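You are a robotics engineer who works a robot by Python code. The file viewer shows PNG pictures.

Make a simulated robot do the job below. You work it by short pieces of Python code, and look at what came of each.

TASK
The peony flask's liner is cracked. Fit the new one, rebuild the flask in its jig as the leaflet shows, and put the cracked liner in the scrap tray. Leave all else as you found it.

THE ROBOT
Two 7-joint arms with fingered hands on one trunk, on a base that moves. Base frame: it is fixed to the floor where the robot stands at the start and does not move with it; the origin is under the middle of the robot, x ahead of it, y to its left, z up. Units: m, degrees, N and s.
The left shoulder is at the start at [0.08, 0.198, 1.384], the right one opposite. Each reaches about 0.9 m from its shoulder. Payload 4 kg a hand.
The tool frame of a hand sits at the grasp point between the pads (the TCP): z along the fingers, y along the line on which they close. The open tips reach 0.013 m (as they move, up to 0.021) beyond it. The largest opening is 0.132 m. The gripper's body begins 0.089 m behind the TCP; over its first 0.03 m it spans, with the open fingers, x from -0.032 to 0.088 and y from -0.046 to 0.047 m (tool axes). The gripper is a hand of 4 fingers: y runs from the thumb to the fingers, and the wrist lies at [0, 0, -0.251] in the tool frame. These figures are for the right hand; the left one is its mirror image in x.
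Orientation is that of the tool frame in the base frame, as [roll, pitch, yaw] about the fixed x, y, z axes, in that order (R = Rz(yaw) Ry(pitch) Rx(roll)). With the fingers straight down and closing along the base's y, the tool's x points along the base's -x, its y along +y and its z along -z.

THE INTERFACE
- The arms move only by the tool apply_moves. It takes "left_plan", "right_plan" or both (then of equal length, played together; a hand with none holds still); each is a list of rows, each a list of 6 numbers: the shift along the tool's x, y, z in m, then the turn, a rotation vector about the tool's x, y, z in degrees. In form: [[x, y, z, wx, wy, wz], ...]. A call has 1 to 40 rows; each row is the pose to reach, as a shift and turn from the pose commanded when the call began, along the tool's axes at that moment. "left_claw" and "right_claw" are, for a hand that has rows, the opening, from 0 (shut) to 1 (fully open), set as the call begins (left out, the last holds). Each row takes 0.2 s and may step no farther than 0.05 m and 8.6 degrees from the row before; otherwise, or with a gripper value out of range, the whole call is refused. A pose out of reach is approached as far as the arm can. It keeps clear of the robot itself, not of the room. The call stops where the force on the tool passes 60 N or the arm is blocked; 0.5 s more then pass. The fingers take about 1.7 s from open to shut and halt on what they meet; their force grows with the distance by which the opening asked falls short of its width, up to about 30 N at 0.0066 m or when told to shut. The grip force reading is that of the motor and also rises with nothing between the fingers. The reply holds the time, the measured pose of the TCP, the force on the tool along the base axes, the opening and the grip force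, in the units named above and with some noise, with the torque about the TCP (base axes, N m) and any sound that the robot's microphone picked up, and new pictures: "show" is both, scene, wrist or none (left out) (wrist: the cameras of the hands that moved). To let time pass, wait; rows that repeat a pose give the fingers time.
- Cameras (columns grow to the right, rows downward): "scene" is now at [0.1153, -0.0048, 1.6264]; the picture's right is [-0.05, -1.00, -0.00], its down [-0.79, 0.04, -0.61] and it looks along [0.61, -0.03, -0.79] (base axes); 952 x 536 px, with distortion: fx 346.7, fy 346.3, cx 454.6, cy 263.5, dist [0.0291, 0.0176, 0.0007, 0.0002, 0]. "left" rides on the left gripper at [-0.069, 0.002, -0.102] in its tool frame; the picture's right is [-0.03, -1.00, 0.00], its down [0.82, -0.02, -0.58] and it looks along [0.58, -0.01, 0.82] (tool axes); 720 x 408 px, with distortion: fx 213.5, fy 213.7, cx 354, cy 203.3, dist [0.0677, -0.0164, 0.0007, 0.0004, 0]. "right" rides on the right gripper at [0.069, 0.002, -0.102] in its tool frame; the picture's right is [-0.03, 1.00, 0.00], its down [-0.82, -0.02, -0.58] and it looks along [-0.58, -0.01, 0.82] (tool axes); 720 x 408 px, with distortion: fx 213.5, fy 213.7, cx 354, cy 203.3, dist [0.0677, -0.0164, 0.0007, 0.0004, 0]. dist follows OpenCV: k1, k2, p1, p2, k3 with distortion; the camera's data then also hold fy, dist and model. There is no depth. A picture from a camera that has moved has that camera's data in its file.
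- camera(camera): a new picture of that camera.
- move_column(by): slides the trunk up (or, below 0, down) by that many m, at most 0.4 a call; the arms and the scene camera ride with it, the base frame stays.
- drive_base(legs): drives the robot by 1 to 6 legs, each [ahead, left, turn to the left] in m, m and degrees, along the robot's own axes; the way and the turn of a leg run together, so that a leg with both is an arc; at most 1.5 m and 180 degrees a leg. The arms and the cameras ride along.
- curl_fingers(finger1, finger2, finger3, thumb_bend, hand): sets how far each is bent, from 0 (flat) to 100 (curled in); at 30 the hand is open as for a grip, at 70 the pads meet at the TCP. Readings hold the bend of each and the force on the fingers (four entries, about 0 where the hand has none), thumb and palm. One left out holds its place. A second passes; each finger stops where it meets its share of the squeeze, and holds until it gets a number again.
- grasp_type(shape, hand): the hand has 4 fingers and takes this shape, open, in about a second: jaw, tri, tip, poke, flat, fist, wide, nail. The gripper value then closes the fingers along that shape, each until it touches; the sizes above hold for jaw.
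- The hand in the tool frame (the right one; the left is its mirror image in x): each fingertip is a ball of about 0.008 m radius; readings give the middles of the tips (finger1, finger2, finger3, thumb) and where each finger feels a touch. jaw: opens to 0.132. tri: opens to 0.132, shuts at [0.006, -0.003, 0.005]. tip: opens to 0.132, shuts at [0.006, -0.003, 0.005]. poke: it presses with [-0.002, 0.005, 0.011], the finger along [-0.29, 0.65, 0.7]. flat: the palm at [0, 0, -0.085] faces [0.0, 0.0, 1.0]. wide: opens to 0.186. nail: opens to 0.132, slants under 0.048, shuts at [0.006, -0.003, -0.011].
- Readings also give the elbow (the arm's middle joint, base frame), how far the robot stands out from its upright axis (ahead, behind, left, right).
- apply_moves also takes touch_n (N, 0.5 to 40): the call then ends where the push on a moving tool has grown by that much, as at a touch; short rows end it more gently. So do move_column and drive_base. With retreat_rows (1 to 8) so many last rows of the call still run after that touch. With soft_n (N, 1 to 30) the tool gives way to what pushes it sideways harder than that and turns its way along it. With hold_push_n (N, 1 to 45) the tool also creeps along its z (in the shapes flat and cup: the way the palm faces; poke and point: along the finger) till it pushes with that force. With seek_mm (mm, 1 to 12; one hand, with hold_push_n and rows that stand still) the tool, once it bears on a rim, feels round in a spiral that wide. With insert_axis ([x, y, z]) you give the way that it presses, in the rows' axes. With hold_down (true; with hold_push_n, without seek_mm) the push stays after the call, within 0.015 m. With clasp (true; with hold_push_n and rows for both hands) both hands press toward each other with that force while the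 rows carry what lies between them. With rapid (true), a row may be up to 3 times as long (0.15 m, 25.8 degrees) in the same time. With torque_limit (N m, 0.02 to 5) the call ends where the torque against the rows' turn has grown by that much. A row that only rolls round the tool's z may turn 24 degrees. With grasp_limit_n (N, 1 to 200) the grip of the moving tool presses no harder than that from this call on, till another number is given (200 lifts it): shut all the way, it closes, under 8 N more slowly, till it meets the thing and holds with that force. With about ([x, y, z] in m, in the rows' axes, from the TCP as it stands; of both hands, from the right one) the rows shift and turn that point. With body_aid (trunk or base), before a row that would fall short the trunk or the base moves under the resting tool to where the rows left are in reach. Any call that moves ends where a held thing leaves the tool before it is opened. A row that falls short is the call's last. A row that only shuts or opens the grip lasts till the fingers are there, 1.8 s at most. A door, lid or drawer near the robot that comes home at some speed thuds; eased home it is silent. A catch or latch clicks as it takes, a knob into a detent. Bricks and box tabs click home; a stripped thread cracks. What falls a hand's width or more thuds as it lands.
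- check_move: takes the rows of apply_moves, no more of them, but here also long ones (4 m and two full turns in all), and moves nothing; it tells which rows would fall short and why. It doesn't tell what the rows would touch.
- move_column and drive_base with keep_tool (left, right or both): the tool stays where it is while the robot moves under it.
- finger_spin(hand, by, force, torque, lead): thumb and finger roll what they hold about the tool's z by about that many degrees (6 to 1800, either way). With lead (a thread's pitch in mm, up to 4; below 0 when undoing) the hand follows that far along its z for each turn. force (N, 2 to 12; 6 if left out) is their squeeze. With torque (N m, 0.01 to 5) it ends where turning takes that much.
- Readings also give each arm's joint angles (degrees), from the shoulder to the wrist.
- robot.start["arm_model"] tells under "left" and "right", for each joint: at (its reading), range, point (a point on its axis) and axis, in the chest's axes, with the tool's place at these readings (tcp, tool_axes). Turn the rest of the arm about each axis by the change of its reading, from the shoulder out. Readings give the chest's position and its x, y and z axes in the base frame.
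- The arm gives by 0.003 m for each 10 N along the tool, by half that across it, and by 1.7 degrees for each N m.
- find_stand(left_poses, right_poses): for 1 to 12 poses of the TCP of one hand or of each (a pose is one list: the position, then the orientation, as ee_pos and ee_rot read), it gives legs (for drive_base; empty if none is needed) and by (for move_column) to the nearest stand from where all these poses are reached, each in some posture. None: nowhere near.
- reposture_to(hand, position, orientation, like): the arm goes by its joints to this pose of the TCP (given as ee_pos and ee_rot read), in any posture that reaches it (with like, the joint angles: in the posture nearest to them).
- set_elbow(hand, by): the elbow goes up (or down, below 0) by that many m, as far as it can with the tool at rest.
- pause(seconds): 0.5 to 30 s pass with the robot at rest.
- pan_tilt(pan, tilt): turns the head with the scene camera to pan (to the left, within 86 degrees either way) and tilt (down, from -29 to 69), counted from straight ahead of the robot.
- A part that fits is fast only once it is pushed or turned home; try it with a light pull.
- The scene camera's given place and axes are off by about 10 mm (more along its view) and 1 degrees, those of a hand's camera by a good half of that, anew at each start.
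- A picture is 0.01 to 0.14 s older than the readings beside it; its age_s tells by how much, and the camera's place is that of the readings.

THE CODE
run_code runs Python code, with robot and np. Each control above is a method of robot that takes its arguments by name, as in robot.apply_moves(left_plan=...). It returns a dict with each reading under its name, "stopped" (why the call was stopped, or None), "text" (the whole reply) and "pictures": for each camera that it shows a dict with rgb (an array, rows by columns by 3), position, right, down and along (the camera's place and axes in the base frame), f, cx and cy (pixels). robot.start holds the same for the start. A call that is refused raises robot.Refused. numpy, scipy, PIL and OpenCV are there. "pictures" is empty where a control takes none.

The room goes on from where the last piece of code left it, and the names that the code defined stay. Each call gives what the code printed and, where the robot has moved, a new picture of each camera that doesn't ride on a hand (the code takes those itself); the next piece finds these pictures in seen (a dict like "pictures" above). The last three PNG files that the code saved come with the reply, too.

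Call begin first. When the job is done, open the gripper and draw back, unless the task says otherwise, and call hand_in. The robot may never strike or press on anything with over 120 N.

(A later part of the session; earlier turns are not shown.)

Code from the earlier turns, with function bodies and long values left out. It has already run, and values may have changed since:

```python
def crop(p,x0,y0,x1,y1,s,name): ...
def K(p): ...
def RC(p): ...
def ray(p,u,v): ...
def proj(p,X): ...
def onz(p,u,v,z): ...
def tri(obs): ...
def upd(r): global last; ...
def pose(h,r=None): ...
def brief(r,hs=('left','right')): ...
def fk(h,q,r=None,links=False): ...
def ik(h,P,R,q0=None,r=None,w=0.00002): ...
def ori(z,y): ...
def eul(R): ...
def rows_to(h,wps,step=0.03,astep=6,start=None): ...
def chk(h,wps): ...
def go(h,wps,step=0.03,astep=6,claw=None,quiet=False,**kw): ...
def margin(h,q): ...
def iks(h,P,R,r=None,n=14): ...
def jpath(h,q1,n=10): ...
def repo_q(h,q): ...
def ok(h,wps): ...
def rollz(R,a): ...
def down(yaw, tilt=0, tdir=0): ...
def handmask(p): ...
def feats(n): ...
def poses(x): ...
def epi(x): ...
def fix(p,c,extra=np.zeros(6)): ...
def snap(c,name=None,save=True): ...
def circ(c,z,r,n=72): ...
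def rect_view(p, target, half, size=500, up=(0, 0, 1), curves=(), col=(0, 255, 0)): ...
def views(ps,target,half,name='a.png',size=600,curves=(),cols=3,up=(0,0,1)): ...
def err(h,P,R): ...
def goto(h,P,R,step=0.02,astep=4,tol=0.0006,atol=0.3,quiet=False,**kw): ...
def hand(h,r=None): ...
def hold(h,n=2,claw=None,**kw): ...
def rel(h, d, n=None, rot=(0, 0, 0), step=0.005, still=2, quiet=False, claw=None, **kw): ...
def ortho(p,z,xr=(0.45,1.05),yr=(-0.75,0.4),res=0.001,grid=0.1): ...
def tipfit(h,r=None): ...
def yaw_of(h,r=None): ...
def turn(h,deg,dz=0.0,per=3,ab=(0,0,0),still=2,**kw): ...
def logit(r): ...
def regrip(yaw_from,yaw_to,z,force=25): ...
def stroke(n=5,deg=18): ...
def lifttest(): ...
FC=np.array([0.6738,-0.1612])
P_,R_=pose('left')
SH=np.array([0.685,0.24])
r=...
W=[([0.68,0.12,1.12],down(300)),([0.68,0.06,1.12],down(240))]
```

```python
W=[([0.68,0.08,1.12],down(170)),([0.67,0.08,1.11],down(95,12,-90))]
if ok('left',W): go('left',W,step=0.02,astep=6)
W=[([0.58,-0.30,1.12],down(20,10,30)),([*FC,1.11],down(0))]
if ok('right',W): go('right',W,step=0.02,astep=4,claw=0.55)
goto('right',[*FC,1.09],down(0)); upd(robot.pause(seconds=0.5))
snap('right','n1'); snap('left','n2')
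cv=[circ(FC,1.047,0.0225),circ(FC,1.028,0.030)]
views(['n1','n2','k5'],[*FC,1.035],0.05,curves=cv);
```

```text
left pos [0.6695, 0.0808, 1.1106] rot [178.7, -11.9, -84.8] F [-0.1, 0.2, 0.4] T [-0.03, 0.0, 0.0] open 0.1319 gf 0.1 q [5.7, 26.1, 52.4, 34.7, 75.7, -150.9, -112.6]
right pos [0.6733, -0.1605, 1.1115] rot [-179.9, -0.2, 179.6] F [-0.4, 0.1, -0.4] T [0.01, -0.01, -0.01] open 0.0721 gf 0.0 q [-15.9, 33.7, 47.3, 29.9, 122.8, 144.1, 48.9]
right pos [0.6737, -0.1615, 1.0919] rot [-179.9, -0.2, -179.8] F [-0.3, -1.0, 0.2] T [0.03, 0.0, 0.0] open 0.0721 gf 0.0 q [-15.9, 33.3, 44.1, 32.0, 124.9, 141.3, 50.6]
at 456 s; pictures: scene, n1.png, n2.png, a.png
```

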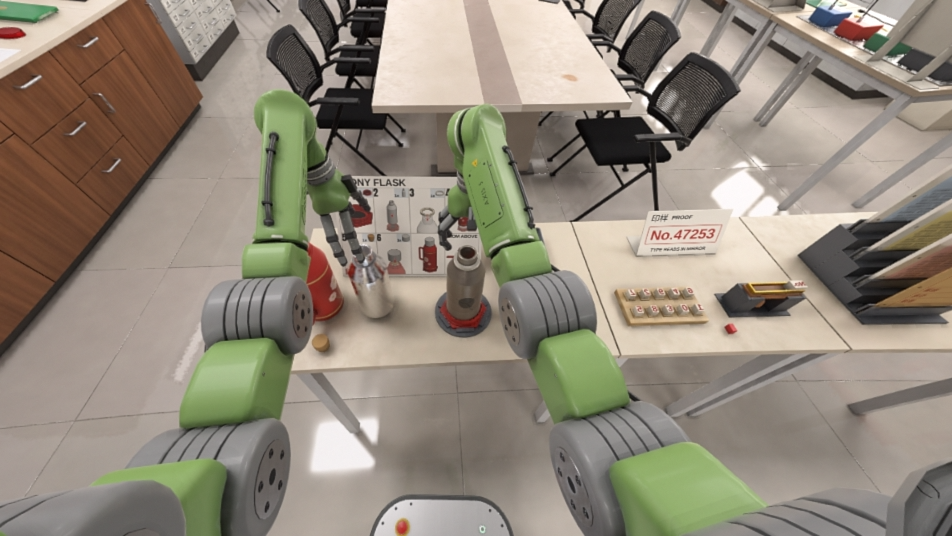

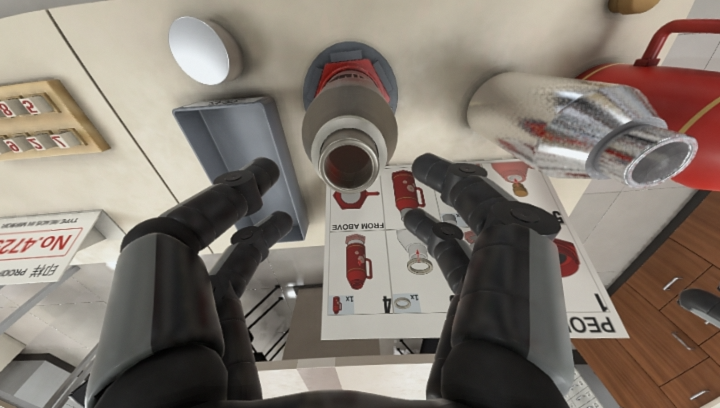

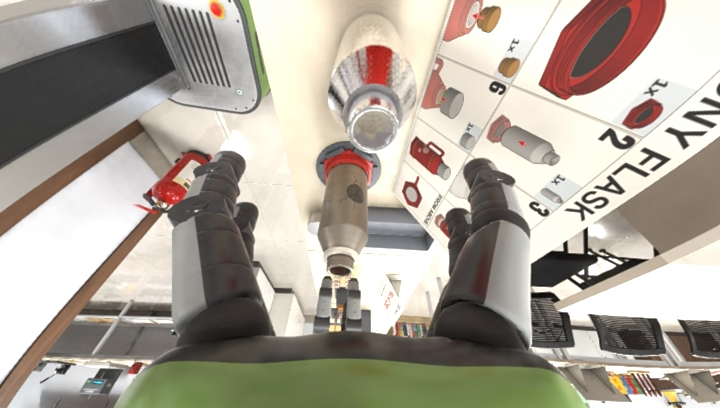

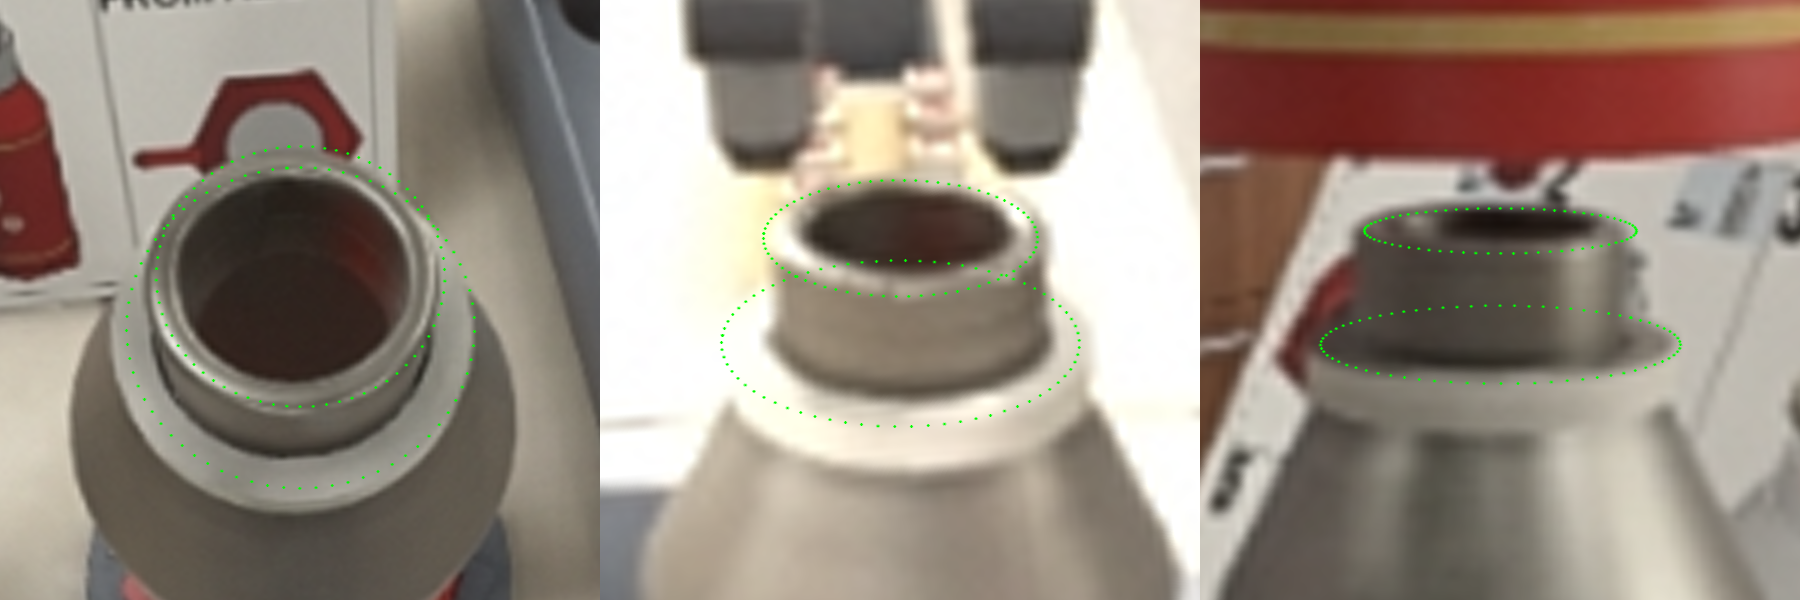

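```python
OL=np.array([0.6725,-0.1603])
goto('right',[*OL,1.065],down(0),step=0.008)
r=goto('right',[*OL,1.0445],down(0),step=0.004,touch_n=3)
hold('right',10,claw=0,grasp_limit_n=14); tipfit('right')
OL_GRIP=pose('right')
snap('right','n3'); snap('left','n4',save=False)
for k in range(2):
    r=rel('right',[0,0,0.003],step=0.001,still=4,touch_n=9)
hand('right'); tipfit('right')
snap('left','n5',save=False)
views(['n4','n5'],[*FC,0.93],0.17,size=700);
```

```text
right pos [0.6721, -0.1591, 1.0653] rot [-179.7, 0.0, 180.0] F [-0.1, -0.9, -0.4] T [0.0, -0.01, 0.01] open 0.0721 gf 0.0 q [-16.2, 31.7, 40.6, 35.3, 127.7, 137.4, 53.7]
right pos [0.672, -0.1614, 1.0445] rot [179.9, 0.2, -179.9] F [0.5, -0.4, -0.1] T [0.05, 0.01, -0.01] open 0.0721 gf 0.1 q [-15.9, 30.9, 38.0, 36.6, 131.2, 132.7, 56.7]
right pos [0.674, -0.163, 1.0444] rot [179.9, 0.2, -179.9] F [-0.4, -0.2, -0.9] T [0.02, -0.01, 0.02] open 0.0282 gf 9.8 q [-15.9, 30.9, 38.0, 36.6, 131.2, 132.7, 56.7]
  ff [8.0, 8.6, 7.3, 0.1, 8.7, 0.0] bend [62.0, 62.0, 63.0, 62.0] tips [[0.0182, 0.0224, 0.0051], [-0.0182, 0.0207, 0.0036], [-0.0181, -0.02, 0.0044], [0.0191, -0.0202, 0.0054]]
   ["right joints allow a turn about the tool's z of: [120.0, -240.0]"]
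  tip circle (tool) [0.0008 0.0006 0.0046] r 0.0278 world [ 0.6732 -0.1624  1.0398]
right pos [0.6719, -0.1611, 1.0469] rot [179.9, 0.2, -179.9] F [0.1, -0.4, -0.7] T [-0.01, -0.01, -0.01] open 0.0281 gf 9.7 q [-15.9, 30.8, 38.3, 36.6, 131.0, 133.0, 56.6]
right pos [0.6719, -0.1605, 1.0481] rot [179.9, 0.2, -179.9] F [-0.1, -0.7, -3.5] T [-0.01, 0.02, -0.01] open 0.0275 gf 13.7 q [-15.9, 30.9, 38.6, 36.5, 130.7, 133.4, 56.3]
  ff [11.4, 12.6, 10.4, 0.1, 13.4, 0.0] bend [62.0, 63.0, 63.0, 62.0] tips [[0.0184, 0.0212, 0.0041], [-0.0183, 0.0199, 0.0037], [-0.0181, -0.02, 0.0044], [0.0191, -0.0202, 0.0054]]
   ["right joints allow a turn about the tool's z of: [120.0, -240.0]"]
  tip circle (tool) [0.0007 0.0001 0.0044] r 0.0275 world [ 0.6712 -0.1604  1.0437]
at 469 s; pictures: scene, n3.png, a.png
```

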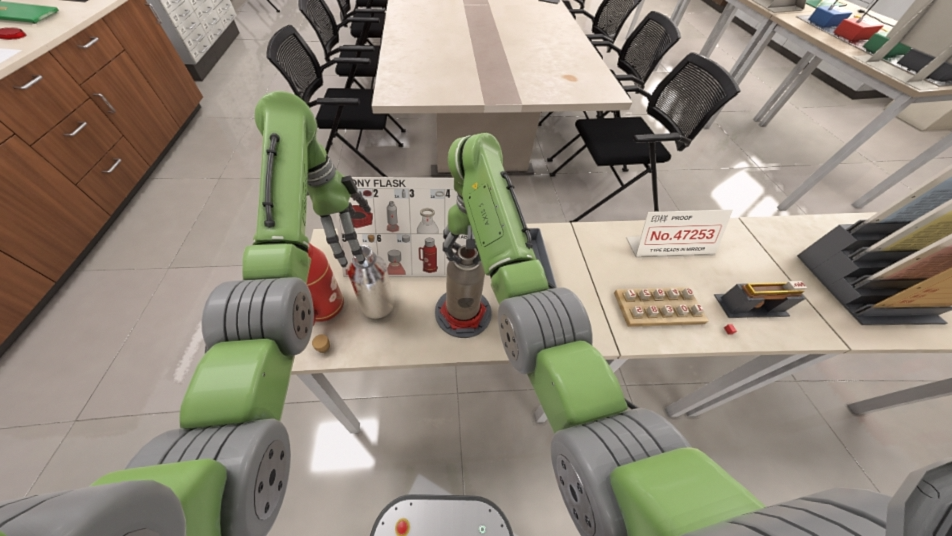

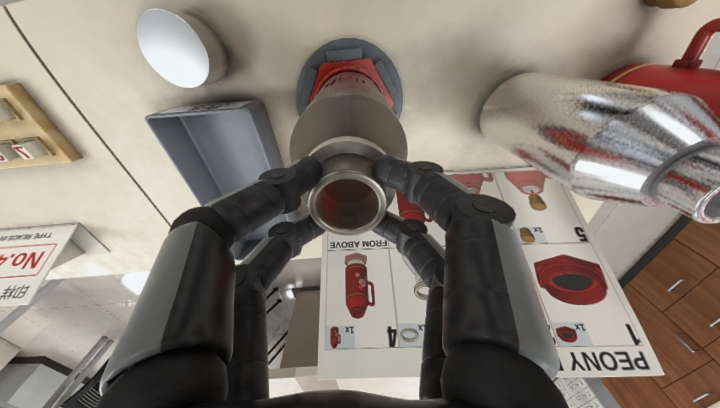

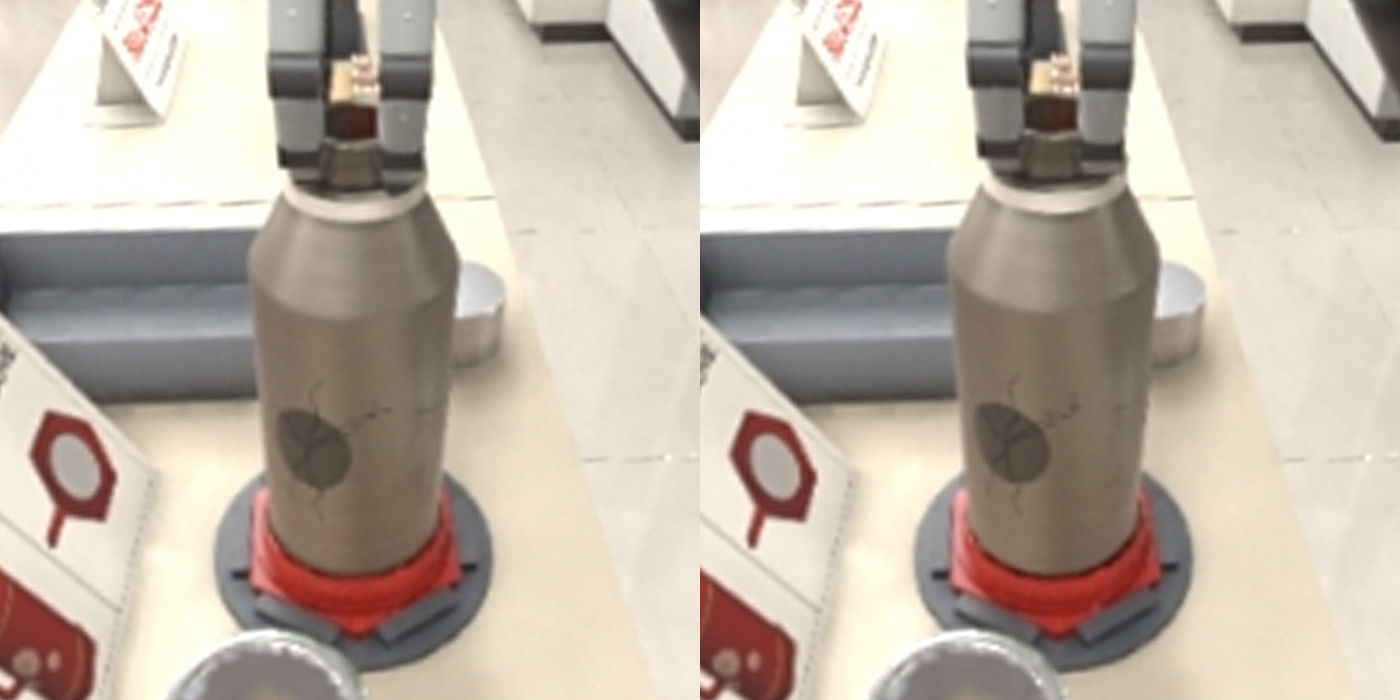

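```python
r=rel('right',[0,0,0.04],step=0.003,touch_n=3)
r=rel('right',[0,0,0.045],step=0.006,touch_n=3)
snap('left','n6',save=False)
OP=np.array([0.668,-0.507])
W=[([0.68,-0.30,1.135],down(0)),([*OP,1.135],down(0)),([*OP,1.02],down(0))]
if ok('right',W):
    go('right',W[:2],step=0.012); snap('right','n7')
    r=goto('right',[*OP,1.05],down(0),step=0.006,touch_n=3)
    if not r['stopped']: r=rel('right',[0,0,-0.035],step=0.0015,touch_n=2.5)
    hold('right',3)
snap('left','n8',save=False); snap('scene','n9',save=False)
views(['n6','n8','n9'],[*FC,0.81],0.10,size=600);
```

```text
right pos [0.6732, -0.1616, 1.0915] rot [179.9, 0.2, -179.9] F [0.2, 0.7, -3.7] T [0.0, 0.03, -0.02] open 0.0275 gf 14.0 q [-15.9, 31.5, 44.9, 33.5, 125.4, 140.9, 51.0]
right pos [0.6716, -0.1617, 1.1343] rot [179.9, 0.2, -179.8] F [0.2, -0.8, -3.6] T [-0.02, 0.01, 0.01] open 0.0272 gf 14.2 q [-16.0, 33.5, 51.0, 28.4, 120.2, 147.5, 45.8]
right pos [0.6694, -0.5055, 1.1365] rot [-180.0, 0.1, 179.8] F [0.6, 0.5, -3.0] T [-0.02, 0.02, 0.03] open 0.0272 gf 13.1 q [19.4, 36.0, 51.9, 21.3, 126.1, 139.9, 16.7]
right pos [0.6659, -0.5057, 1.0499] rot [179.8, -0.1, 179.8] F [-0.2, -0.9, -3.8] T [0.01, -0.03, -0.03] open 0.0273 gf 14.4 q [19.5, 32.3, 40.8, 29.5, 134.2, 128.3, 24.6]
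STOPPED: stopped in row 19 (right hand): the force on the tool changed by as much as was asked; the commanded pose now lies on the row's line, as far along as the tool got
right pos [0.6667, -0.5066, 1.0266] rot [179.9, -0.1, 179.8] F [0.4, 0.8, -2.6] T [-0.02, -0.02, -0.02] open 0.0275 gf 14.4 q [19.4, 32.8, 36.5, 30.6, 136.9, 123.9, 27.4]
right pos [0.6666, -0.5065, 1.0266] rot [179.9, -0.1, 179.8] F [-0.4, -0.3, -2.0] T [-0.04, 0.02, 0.04] open 0.0275 gf 14.3 q [19.4, 32.8, 36.5, 30.6, 136.9, 123.9, 27.4]
  ff [13.3, 15.6, 14.5, 0.1, 16.2, 0.0] bend [62.0, 63.0, 63.0, 62.0] tips [[0.0175, 0.0209, 0.0045], [-0.0173, 0.0202, 0.0045], [-0.0181, -0.0194, 0.0042], [0.018, -0.0193, 0.005]]
   ["right joints allow a turn about the tool's z of: [150.0, -200.0]"]
at 493 s; pictures: scene, n7.png, a.png
```

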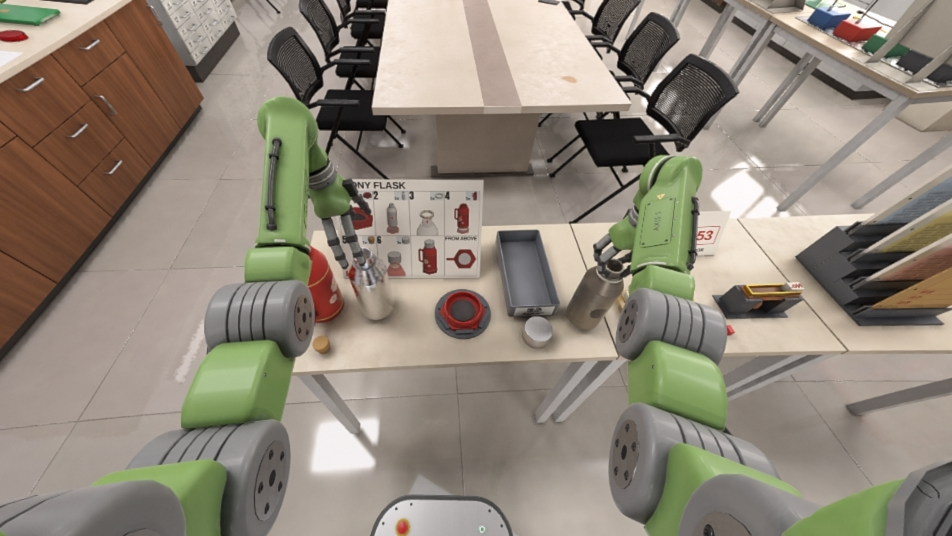

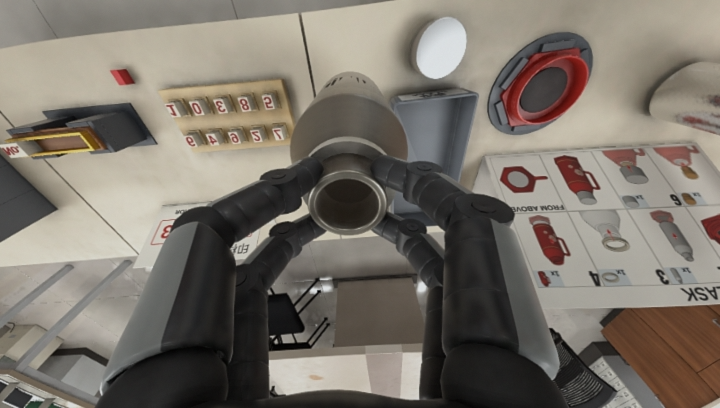

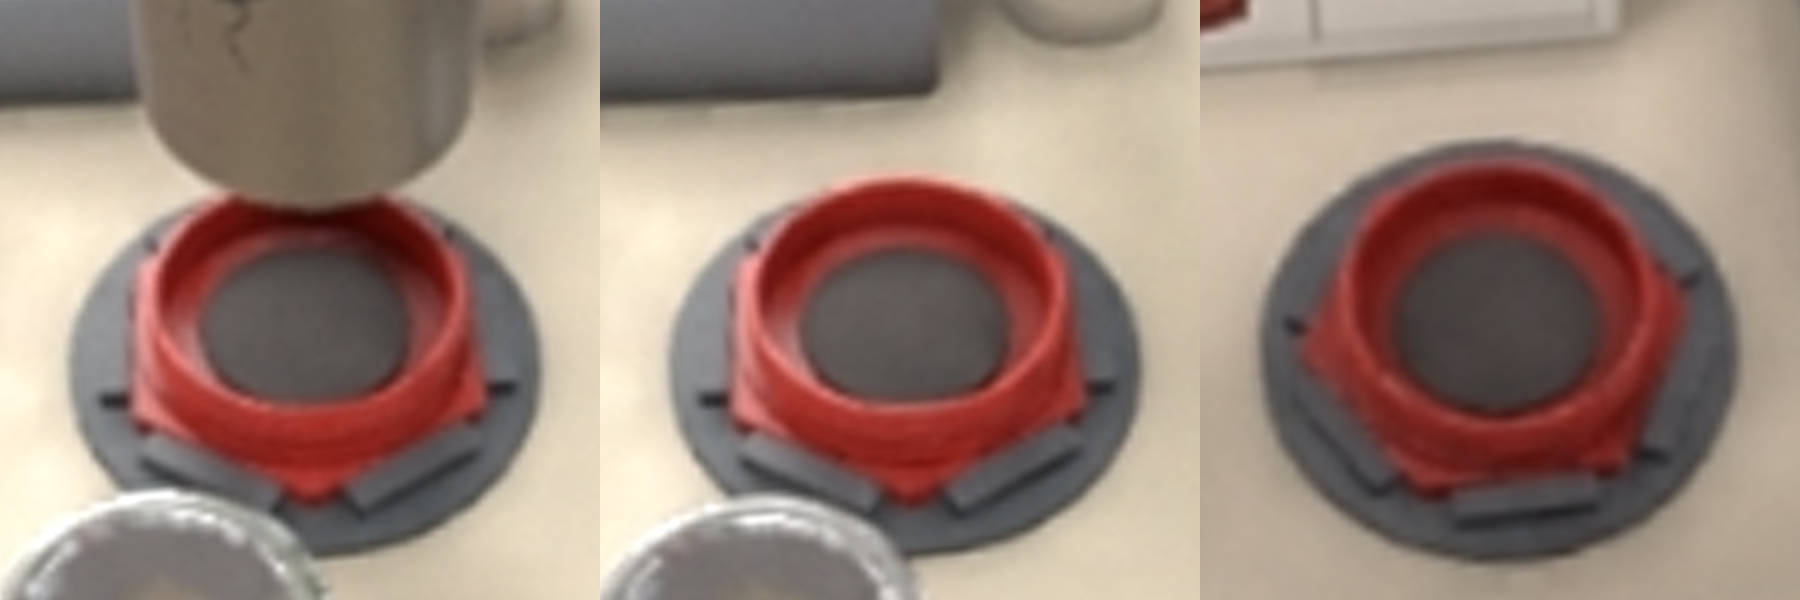

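```python
rel('right',[0,0,-0.001],step=0.001,still=4)
OP_POSE=pose('right'); tipfit('right')
hold('right',3,claw=0,grasp_limit_n=5)
hold('right',5,claw=0.6)
rel('right',[0,0,0.05],step=0.005,touch_n=3)
snap('right','o1')
NL=np.array([0.6834,0.0853])
goto('left',[*NL,1.085],down(95),claw=0.55); upd(robot.pause(seconds=0.5)); snap('left','o2'); snap('scene','o3',save=False)
cv=[circ(NL,1.029,0.0225),circ(NL,0.967,0.046)]
views(['o2','m2','m1','f1','n1','o3'],[*NL,1.01],0.06,curves=cv);
```

```text
right pos [0.6666, -0.5065, 1.0266] rot [179.9, -0.1, 179.8] F [0.6, -0.7, -1.8] T [-0.01, 0.01, 0.0] open 0.0271 gf 13.9 q [19.4, 32.8, 36.5, 30.6, 136.9, 123.9, 27.4]
  tip circle (tool) [0.0003 0.0004 0.0045] r 0.0266 world [ 0.6663 -0.5061  1.0221]
right pos [0.6666, -0.5064, 1.027] rot [179.8, -0.1, 179.8] F [0.7, -0.2, -1.6] T [0.0, 0.02, -0.01] open 0.0278 gf 5.4 q [19.4, 32.8, 36.5, 30.6, 136.9, 123.9, 27.4]
  ff [6.1, 7.1, 6.6, 0.1, 7.8, 0.0] bend [62.0, 62.0, 63.0, 62.0] tips [[0.017, 0.022, 0.0052], [-0.0171, 0.0211, 0.0048], [-0.0178, -0.0209, 0.0053], [0.0179, -0.0208, 0.0052]]
   ["right joints allow a turn about the tool's z of: [150.0, -200.0]"]
right pos [0.6674, -0.5052, 1.0246] rot [179.8, -0.1, 179.8] F [0.7, 0.4, 0.8] T [0.01, 0.03, -0.01] open 0.0776 gf 0.0 q [19.5, 32.9, 36.3, 30.5, 137.0, 123.7, 27.5]
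  ff [0.0, 0.0, 0.1, 0.0, 0.0, 0.0] bend [46.0, 46.0, 46.0, 47.0] tips [[0.0177, 0.0485, 0.0051], [-0.0182, 0.0473, 0.0052], [-0.0185, -0.0464, 0.0045], [0.0197, -0.0478, 0.0047]]
   ["right joints allow a turn about the tool's z of: [150.0, -200.0]"]
right pos [0.6668, -0.5044, 1.0739] rot [179.8, -0.1, 179.8] F [0.6, 0.5, 0.1] T [0.02, -0.02, 0.0] open 0.0776 gf 0.0 q [19.5, 33.1, 43.2, 28.5, 131.7, 132.1, 22.1]
left pos [0.6831, 0.0859, 1.0843] rot [-179.9, -0.2, -85.3] F [0.9, 0.1, -0.7] T [0.01, 0.0, 0.01] open 0.0725 gf 0.1 q [0.8, 29.3, 40.4, 42.0, 57.8, -144.8, -118.3]
at 504 s; pictures: scene, o1.png, o2.png, a.png
```

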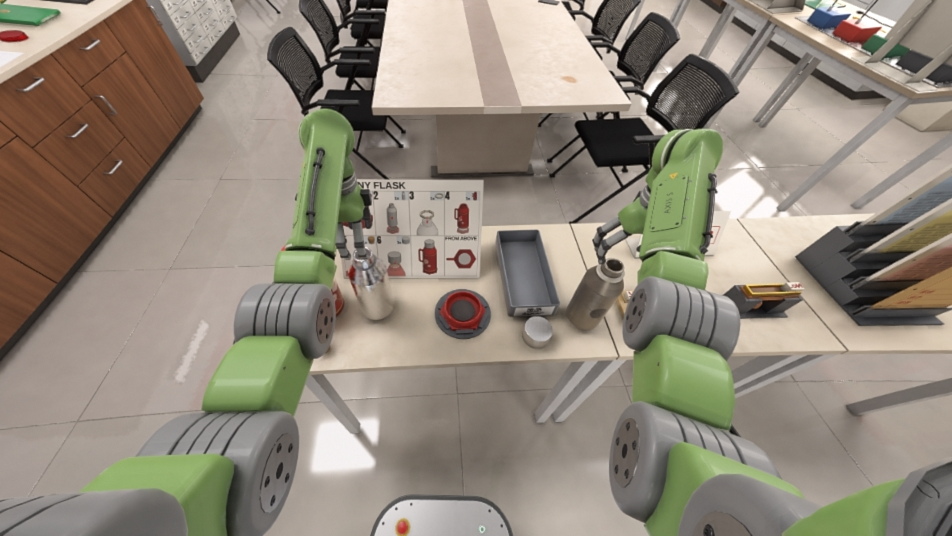

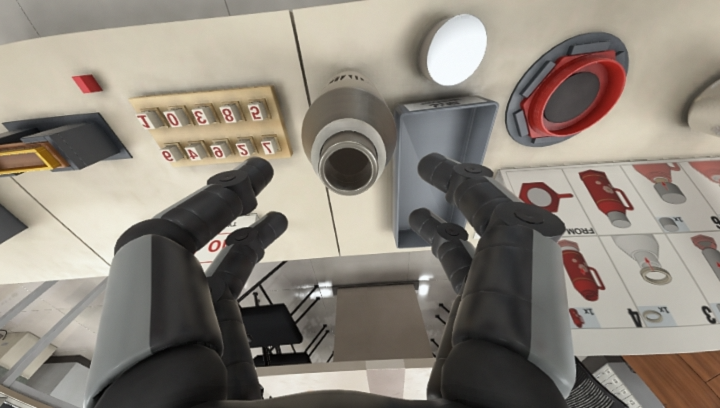

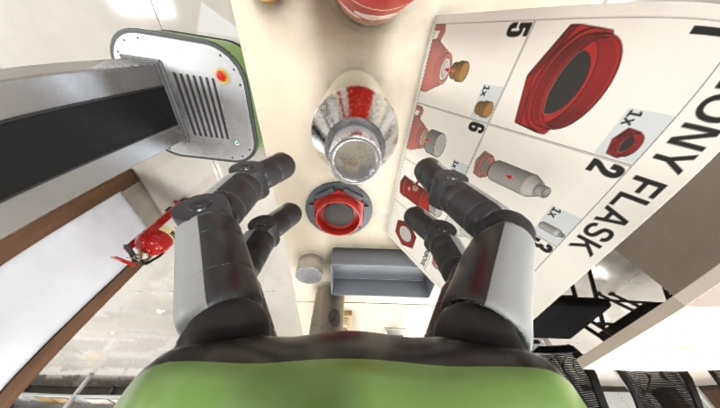

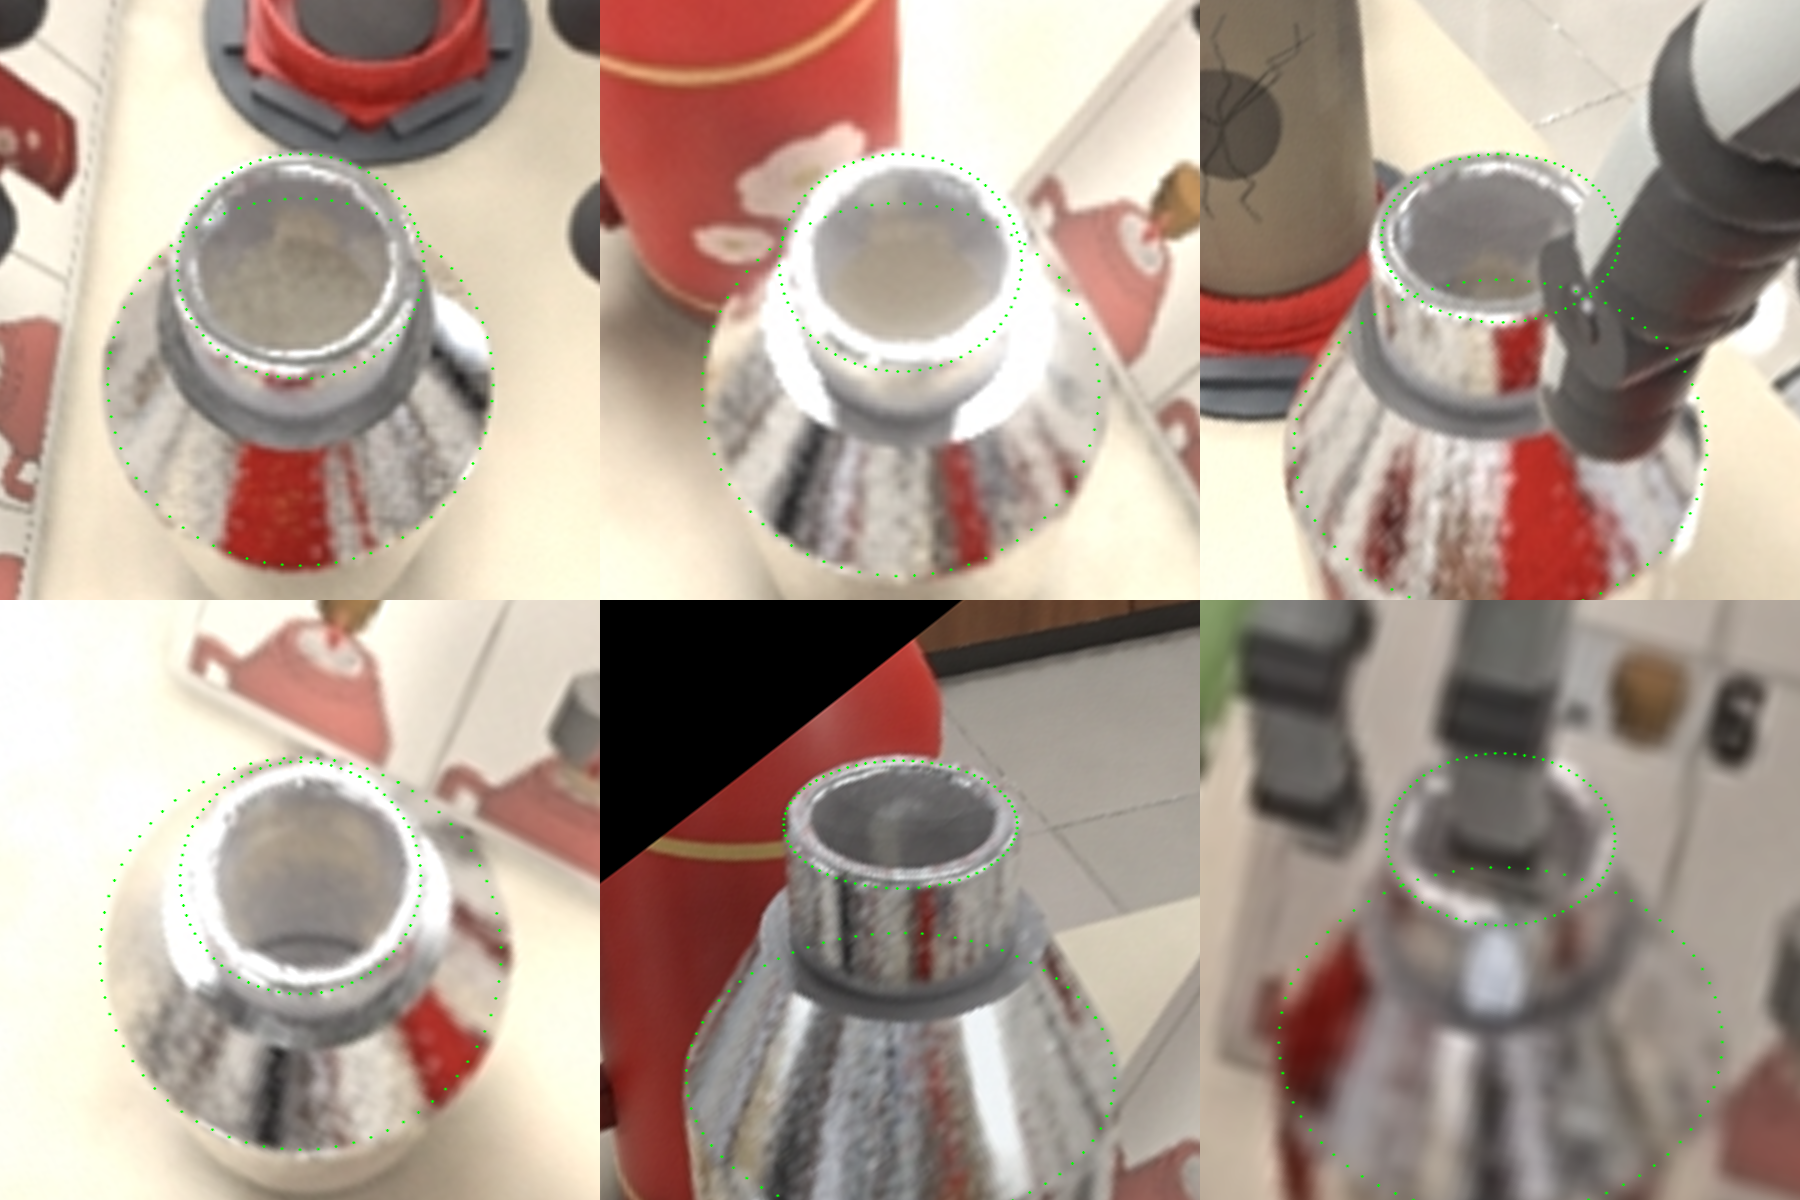

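```python
NL=np.array([0.6842,0.085])
goto('left',[*NL,1.05],down(95),step=0.008)
r=goto('left',[*NL,1.024],down(95),step=0.004,touch_n=3)
hold('left',14,claw=0,grasp_limit_n=14); tipfit('left')
NL_GRIP=pose('left')
r=rel('left',[0,0,0.008],step=0.002,still=4,touch_n=9)
r=rel('left',[0,0,0.055],step=0.005,touch_n=3); hand('left'); tipfit('left')
snap('left','p1')
W=[([0.60,-0.44,1.11],down(20,5,45)),([0.52,-0.36,1.04],down(48,12,48)),([0.52,-0.33,0.92],down(48,15,48))]
if ok('right',W): go('right',W,step=0.015,astep=4,claw=1.0)
upd(robot.pause(seconds=0.5)); snap('right','p2')
cv=[circ(FC,0.817,0.049),circ(FC,0.798,0.036)]
views(['p2','n7','o1','o2','n8','n9'],[*FC,0.81],0.08,curves=cv);
```

```text
left pos [0.683, 0.0855, 1.0504] rot [-180.0, -0.1, -85.1] F [0.4, 0.2, 0.1] T [0.03, 0.01, -0.03] open 0.0725 gf 0.1 q [0.7, 29.2, 34.7, 44.2, 52.8, -138.3, -122.8]
left pos [0.685, 0.0847, 1.023] rot [179.9, 0.0, -84.6] F [0.0, 0.2, -0.6] T [-0.02, 0.0, -0.01] open 0.0725 gf 0.2 q [0.7, 29.9, 30.4, 44.8, 48.9, -132.7, -126.2]
left pos [0.6845, 0.0847, 1.0225] rot [179.9, 0.0, -84.6] F [0.8, 0.1, 0.1] T [-0.03, -0.01, -0.01] open 0.0274 gf 14.2 q [0.7, 29.7, 30.5, 45.0, 48.9, -132.7, -126.2]
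  ff [12.1, 13.2, 11.7, 0.0, 11.8, 0.1] bend [62.0, 62.0, 62.0, 62.0] tips [[-0.0173, 0.0211, 0.0056], [0.0178, 0.0217, 0.0042], [0.0179, -0.021, 0.0049], [-0.019, -0.0185, 0.0053]]
   ["left joints allow a turn about the tool's z of: [50.0, -310.0]"]
  tip circle (tool) [0.0007 0.0004 0.005 ] r 0.0274 world [0.6842 0.0839 1.0175]
left pos [0.6855, 0.0851, 1.0317] rot [179.9, 0.0, -84.6] F [0.7, 0.3, -3.4] T [-0.03, -0.01, 0.0] open 0.0274 gf 13.6 q [0.6, 29.7, 31.9, 44.5, 50.1, -134.5, -124.9]
left pos [0.6845, 0.0847, 1.0871] rot [179.9, 0.0, -84.6] F [-1.0, -0.8, -3.5] T [0.01, -0.03, 0.01] open 0.0276 gf 14.3 q [0.6, 29.5, 41.6, 40.2, 57.6, -144.7, -117.4]
  ff [11.9, 14.1, 12.0, 0.1, 12.8, 0.0] bend [62.0, 62.0, 62.0, 62.0] tips [[-0.0173, 0.0211, 0.0056], [0.0183, 0.0207, 0.0046], [0.0179, -0.021, 0.0049], [-0.019, -0.0185, 0.0053]]
   ["left joints allow a turn about the tool's z of: [70.0, -300.0]"]
  tip circle (tool) [0.0005 0.0002 0.0051] r 0.0273 world [0.6843 0.0841 1.082 ]
right pos [0.522, -0.3299, 0.9203] rot [-179.9, 14.8, -131.9] F [0.8, -0.3, -1.0] T [0.0, 0.02, -0.02] open 0.1319 gf 0.1 q [10.2, -27.2, 60.2, 64.5, 157.6, 108.8, -2.8]
at 527 s; pictures: scene, p1.png, p2.png, a.png
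```

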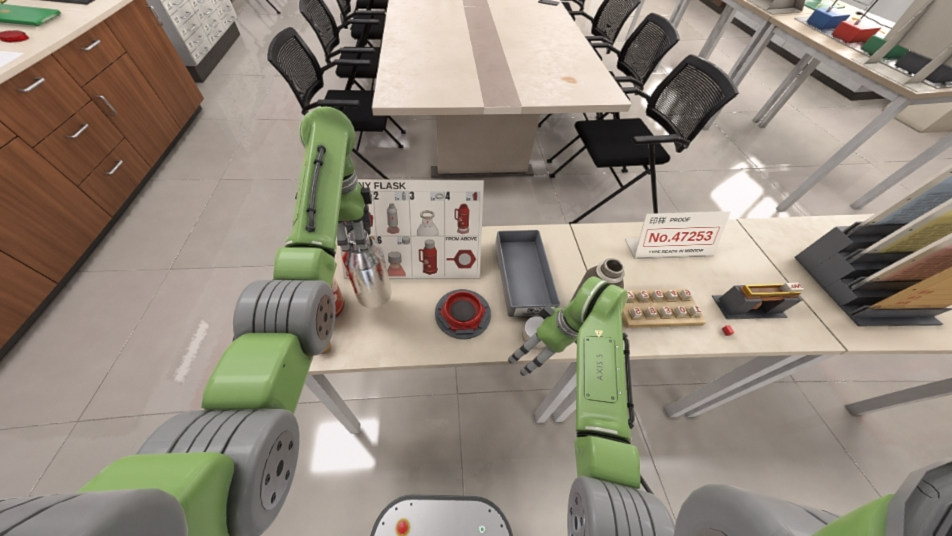

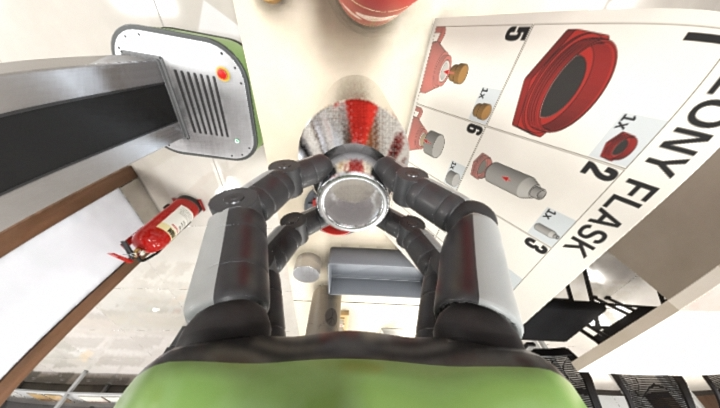

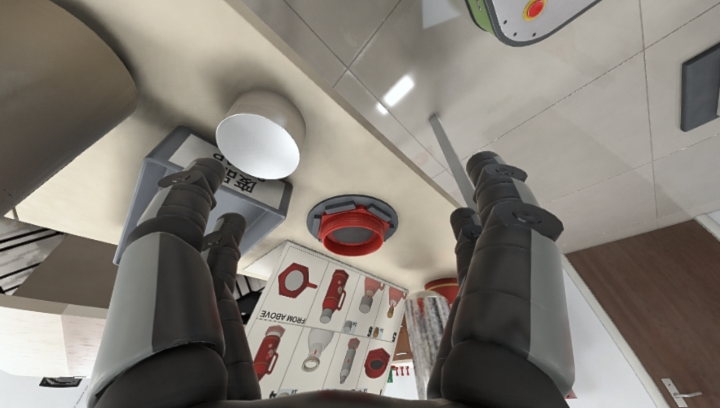

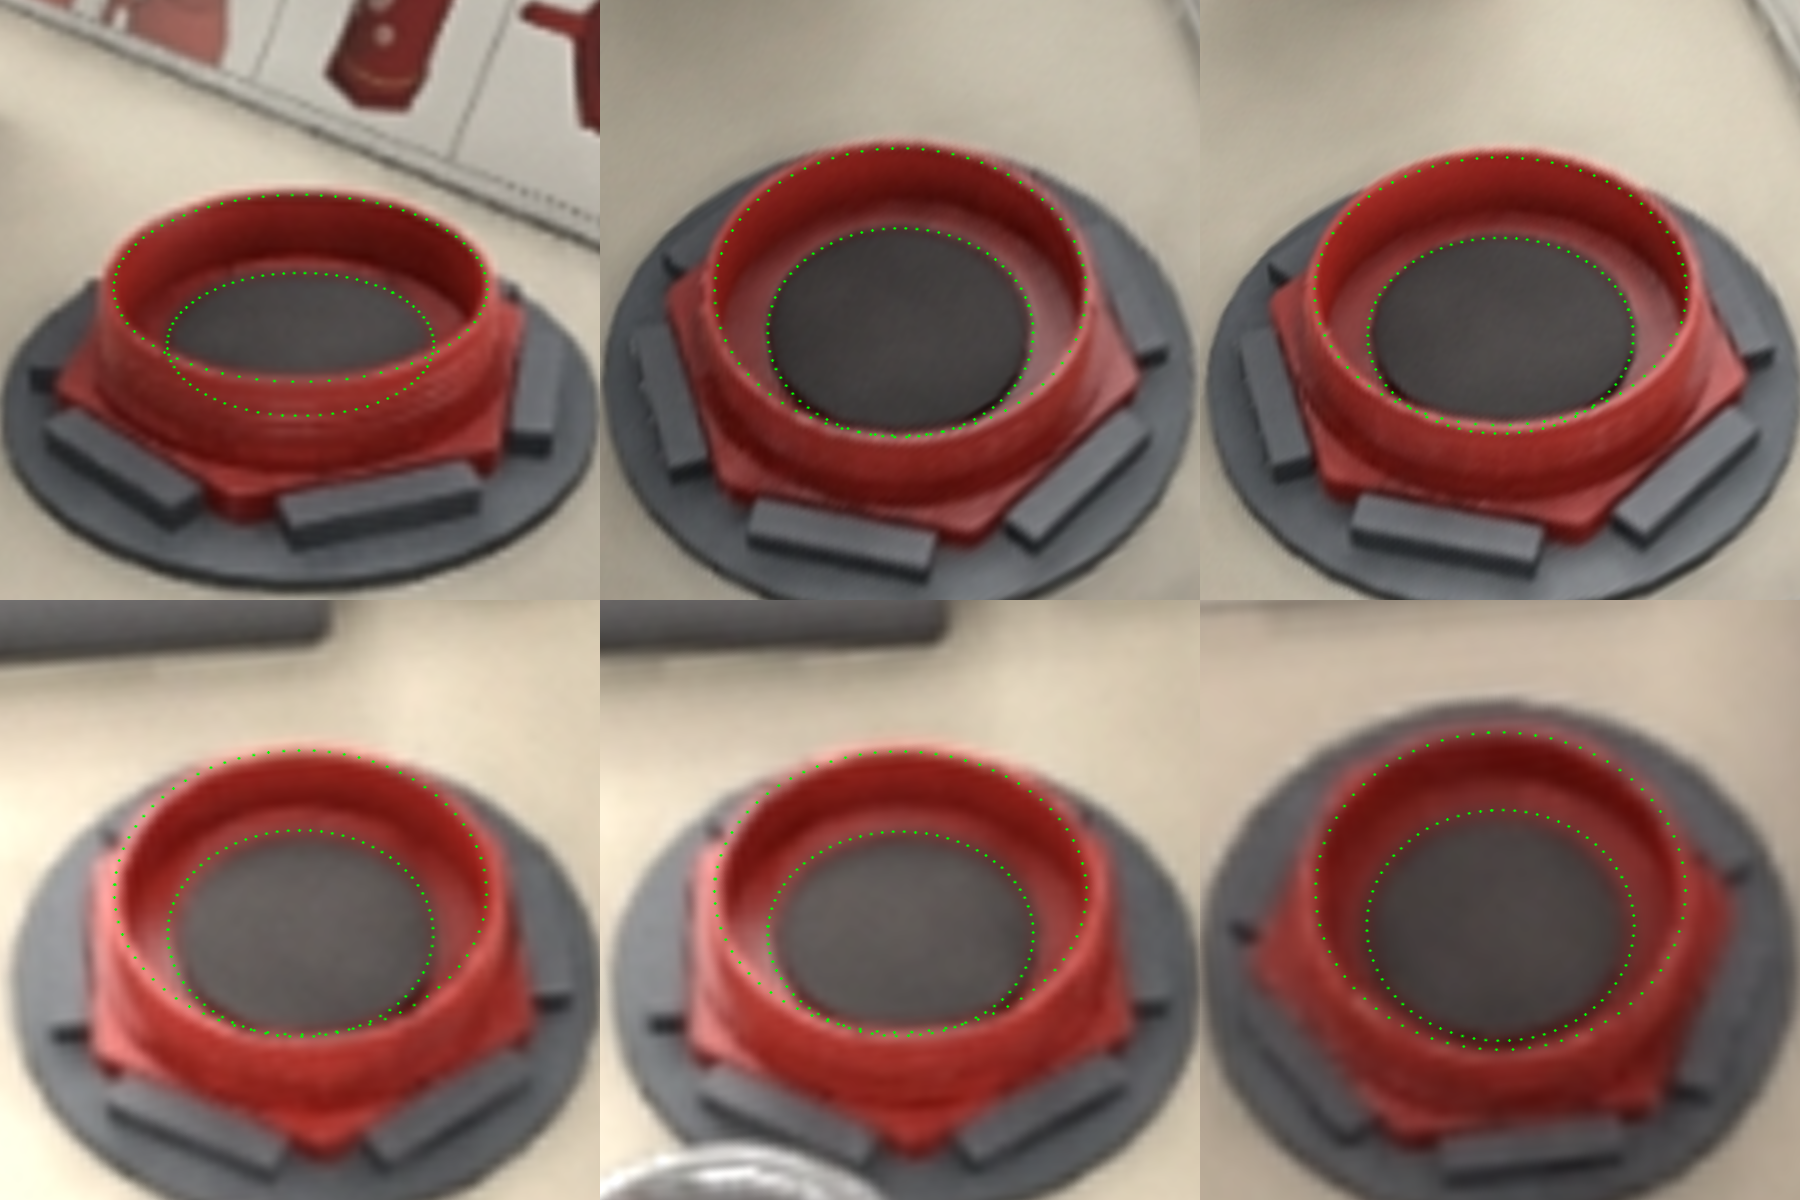

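```python
FC=np.array([0.6733,-0.1612])
goto('left',[*FC,1.087],down(95),step=0.01,touch_n=3)
goto('left',[FC[0]+0.0002,FC[1]+0.0005,1.068],down(95),step=0.004,touch_n=2.5)
upd(robot.pause(seconds=1.0)); snap('right','p3'); snap('scene','p4',save=False)
zb=pose('left')[0][2]-0.2425
cv=[circ(FC,0.818,0.0485),circ(FC,zb+0.004,0.046),circ(FC,zb+0.05,0.046)]
views(['p3','p4'],[*FC,0.835],0.08,curves=cv,size=800);
```

```text
left pos [0.6735, -0.1606, 1.0868] rot [-179.8, 0.1, -85.0] F [0.7, 0.6, -4.4] T [0.0, -0.04, -0.02] open 0.027 gf 14.2 q [-23.9, 43.7, 30.3, 30.9, 48.1, -132.0, -102.7]
left pos [0.6733, -0.1594, 1.0672] rot [179.9, -0.1, -85.0] F [-0.4, 0.0, -2.5] T [0.0, 0.03, 0.0] open 0.027 gf 14.5 q [-23.7, 43.2, 27.9, 31.7, 46.3, -128.6, -105.0]
at 545 s; pictures: scene, p3.png, a.png
```

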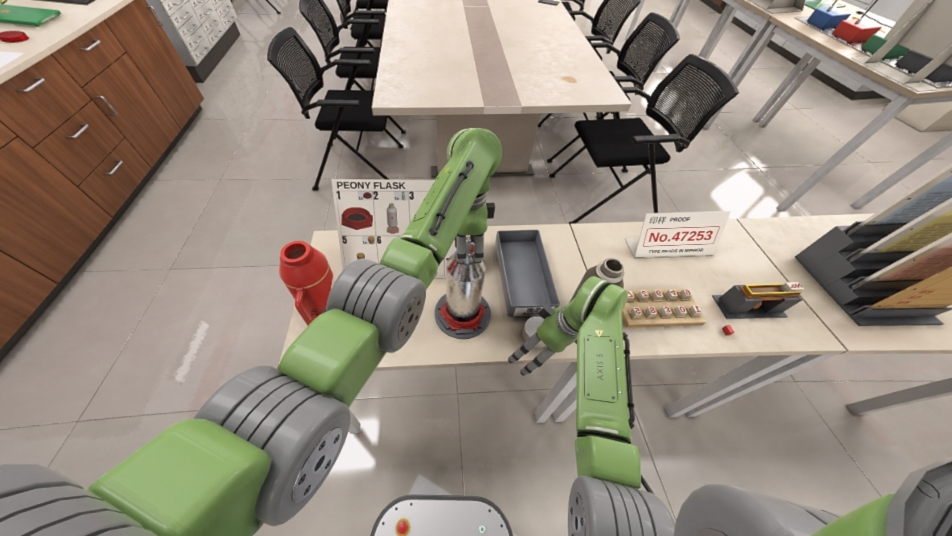

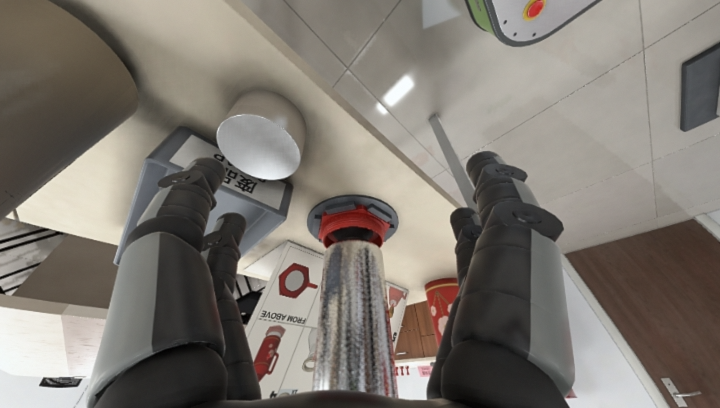

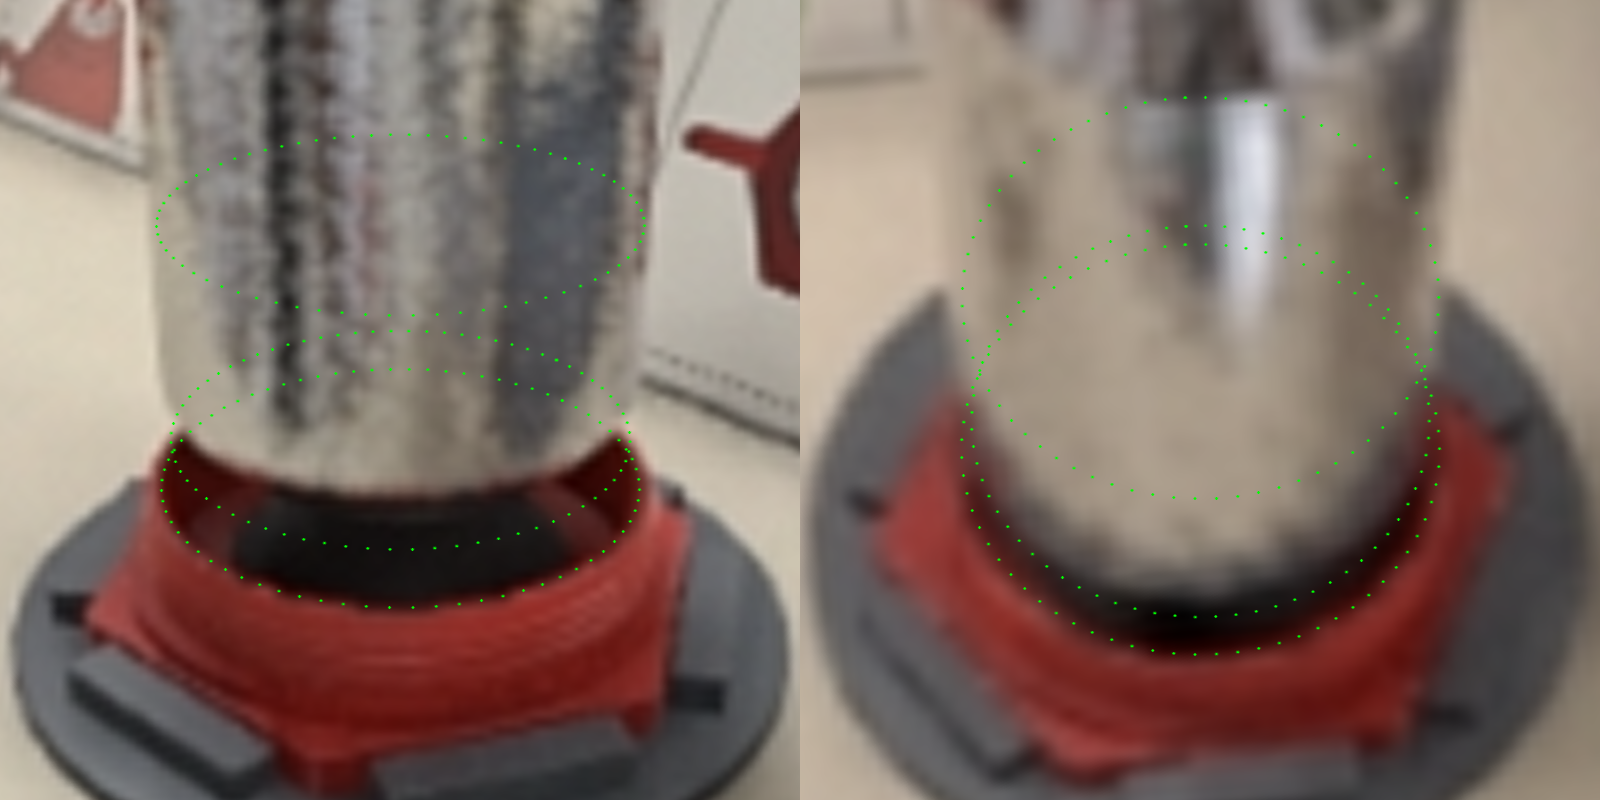

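```python
rel('left',[0,-0.001,0],step=0.001,quiet=True)
r=rel('left',[0,0,-0.032],step=0.0012,touch_n=2.5)
hold('left',4)
snap('right','p5',save=False); snap('scene','p6',save=False)
cv=[circ(FC,0.818,0.0485),circ(FC,0.87,0.047)]
views(['p5','p6'],[*FC,0.835],0.08,curves=cv,size=800);
```

```text
STOPPED: stopped in row 24 (left hand): the force on the tool changed by as much as was asked; the commanded pose now lies on the row's line, as far along as the tool got
left pos [0.6725, -0.1612, 1.0401] rot [179.9, -0.1, -85.0] F [-0.8, -0.7, -2.1] T [0.0, 0.0, 0.02] open 0.027 gf 14.4 q [-23.7, 43.0, 24.7, 32.3, 43.6, -124.2, -107.7]
left pos [0.6723, -0.1612, 1.0401] rot [180.0, 0.0, -85.0] F [0.9, -0.6, -2.6] T [0.02, -0.01, 0.01] open 0.0274 gf 14.1 q [-23.8, 43.0, 24.7, 32.4, 43.5, -124.2, -107.7]
  ff [12.5, 15.6, 13.0, 0.1, 14.4, 0.1] bend [62.0, 63.0, 62.0, 62.0] tips [[-0.0173, 0.0211, 0.0056], [0.0178, 0.0212, 0.0044], [0.0179, -0.021, 0.0049], [-0.0179, -0.0186, 0.0047]]
   ["left joints allow a turn about the tool's z of: [70.0, -280.0]"]
at 552 s; pictures: scene, a.png
```

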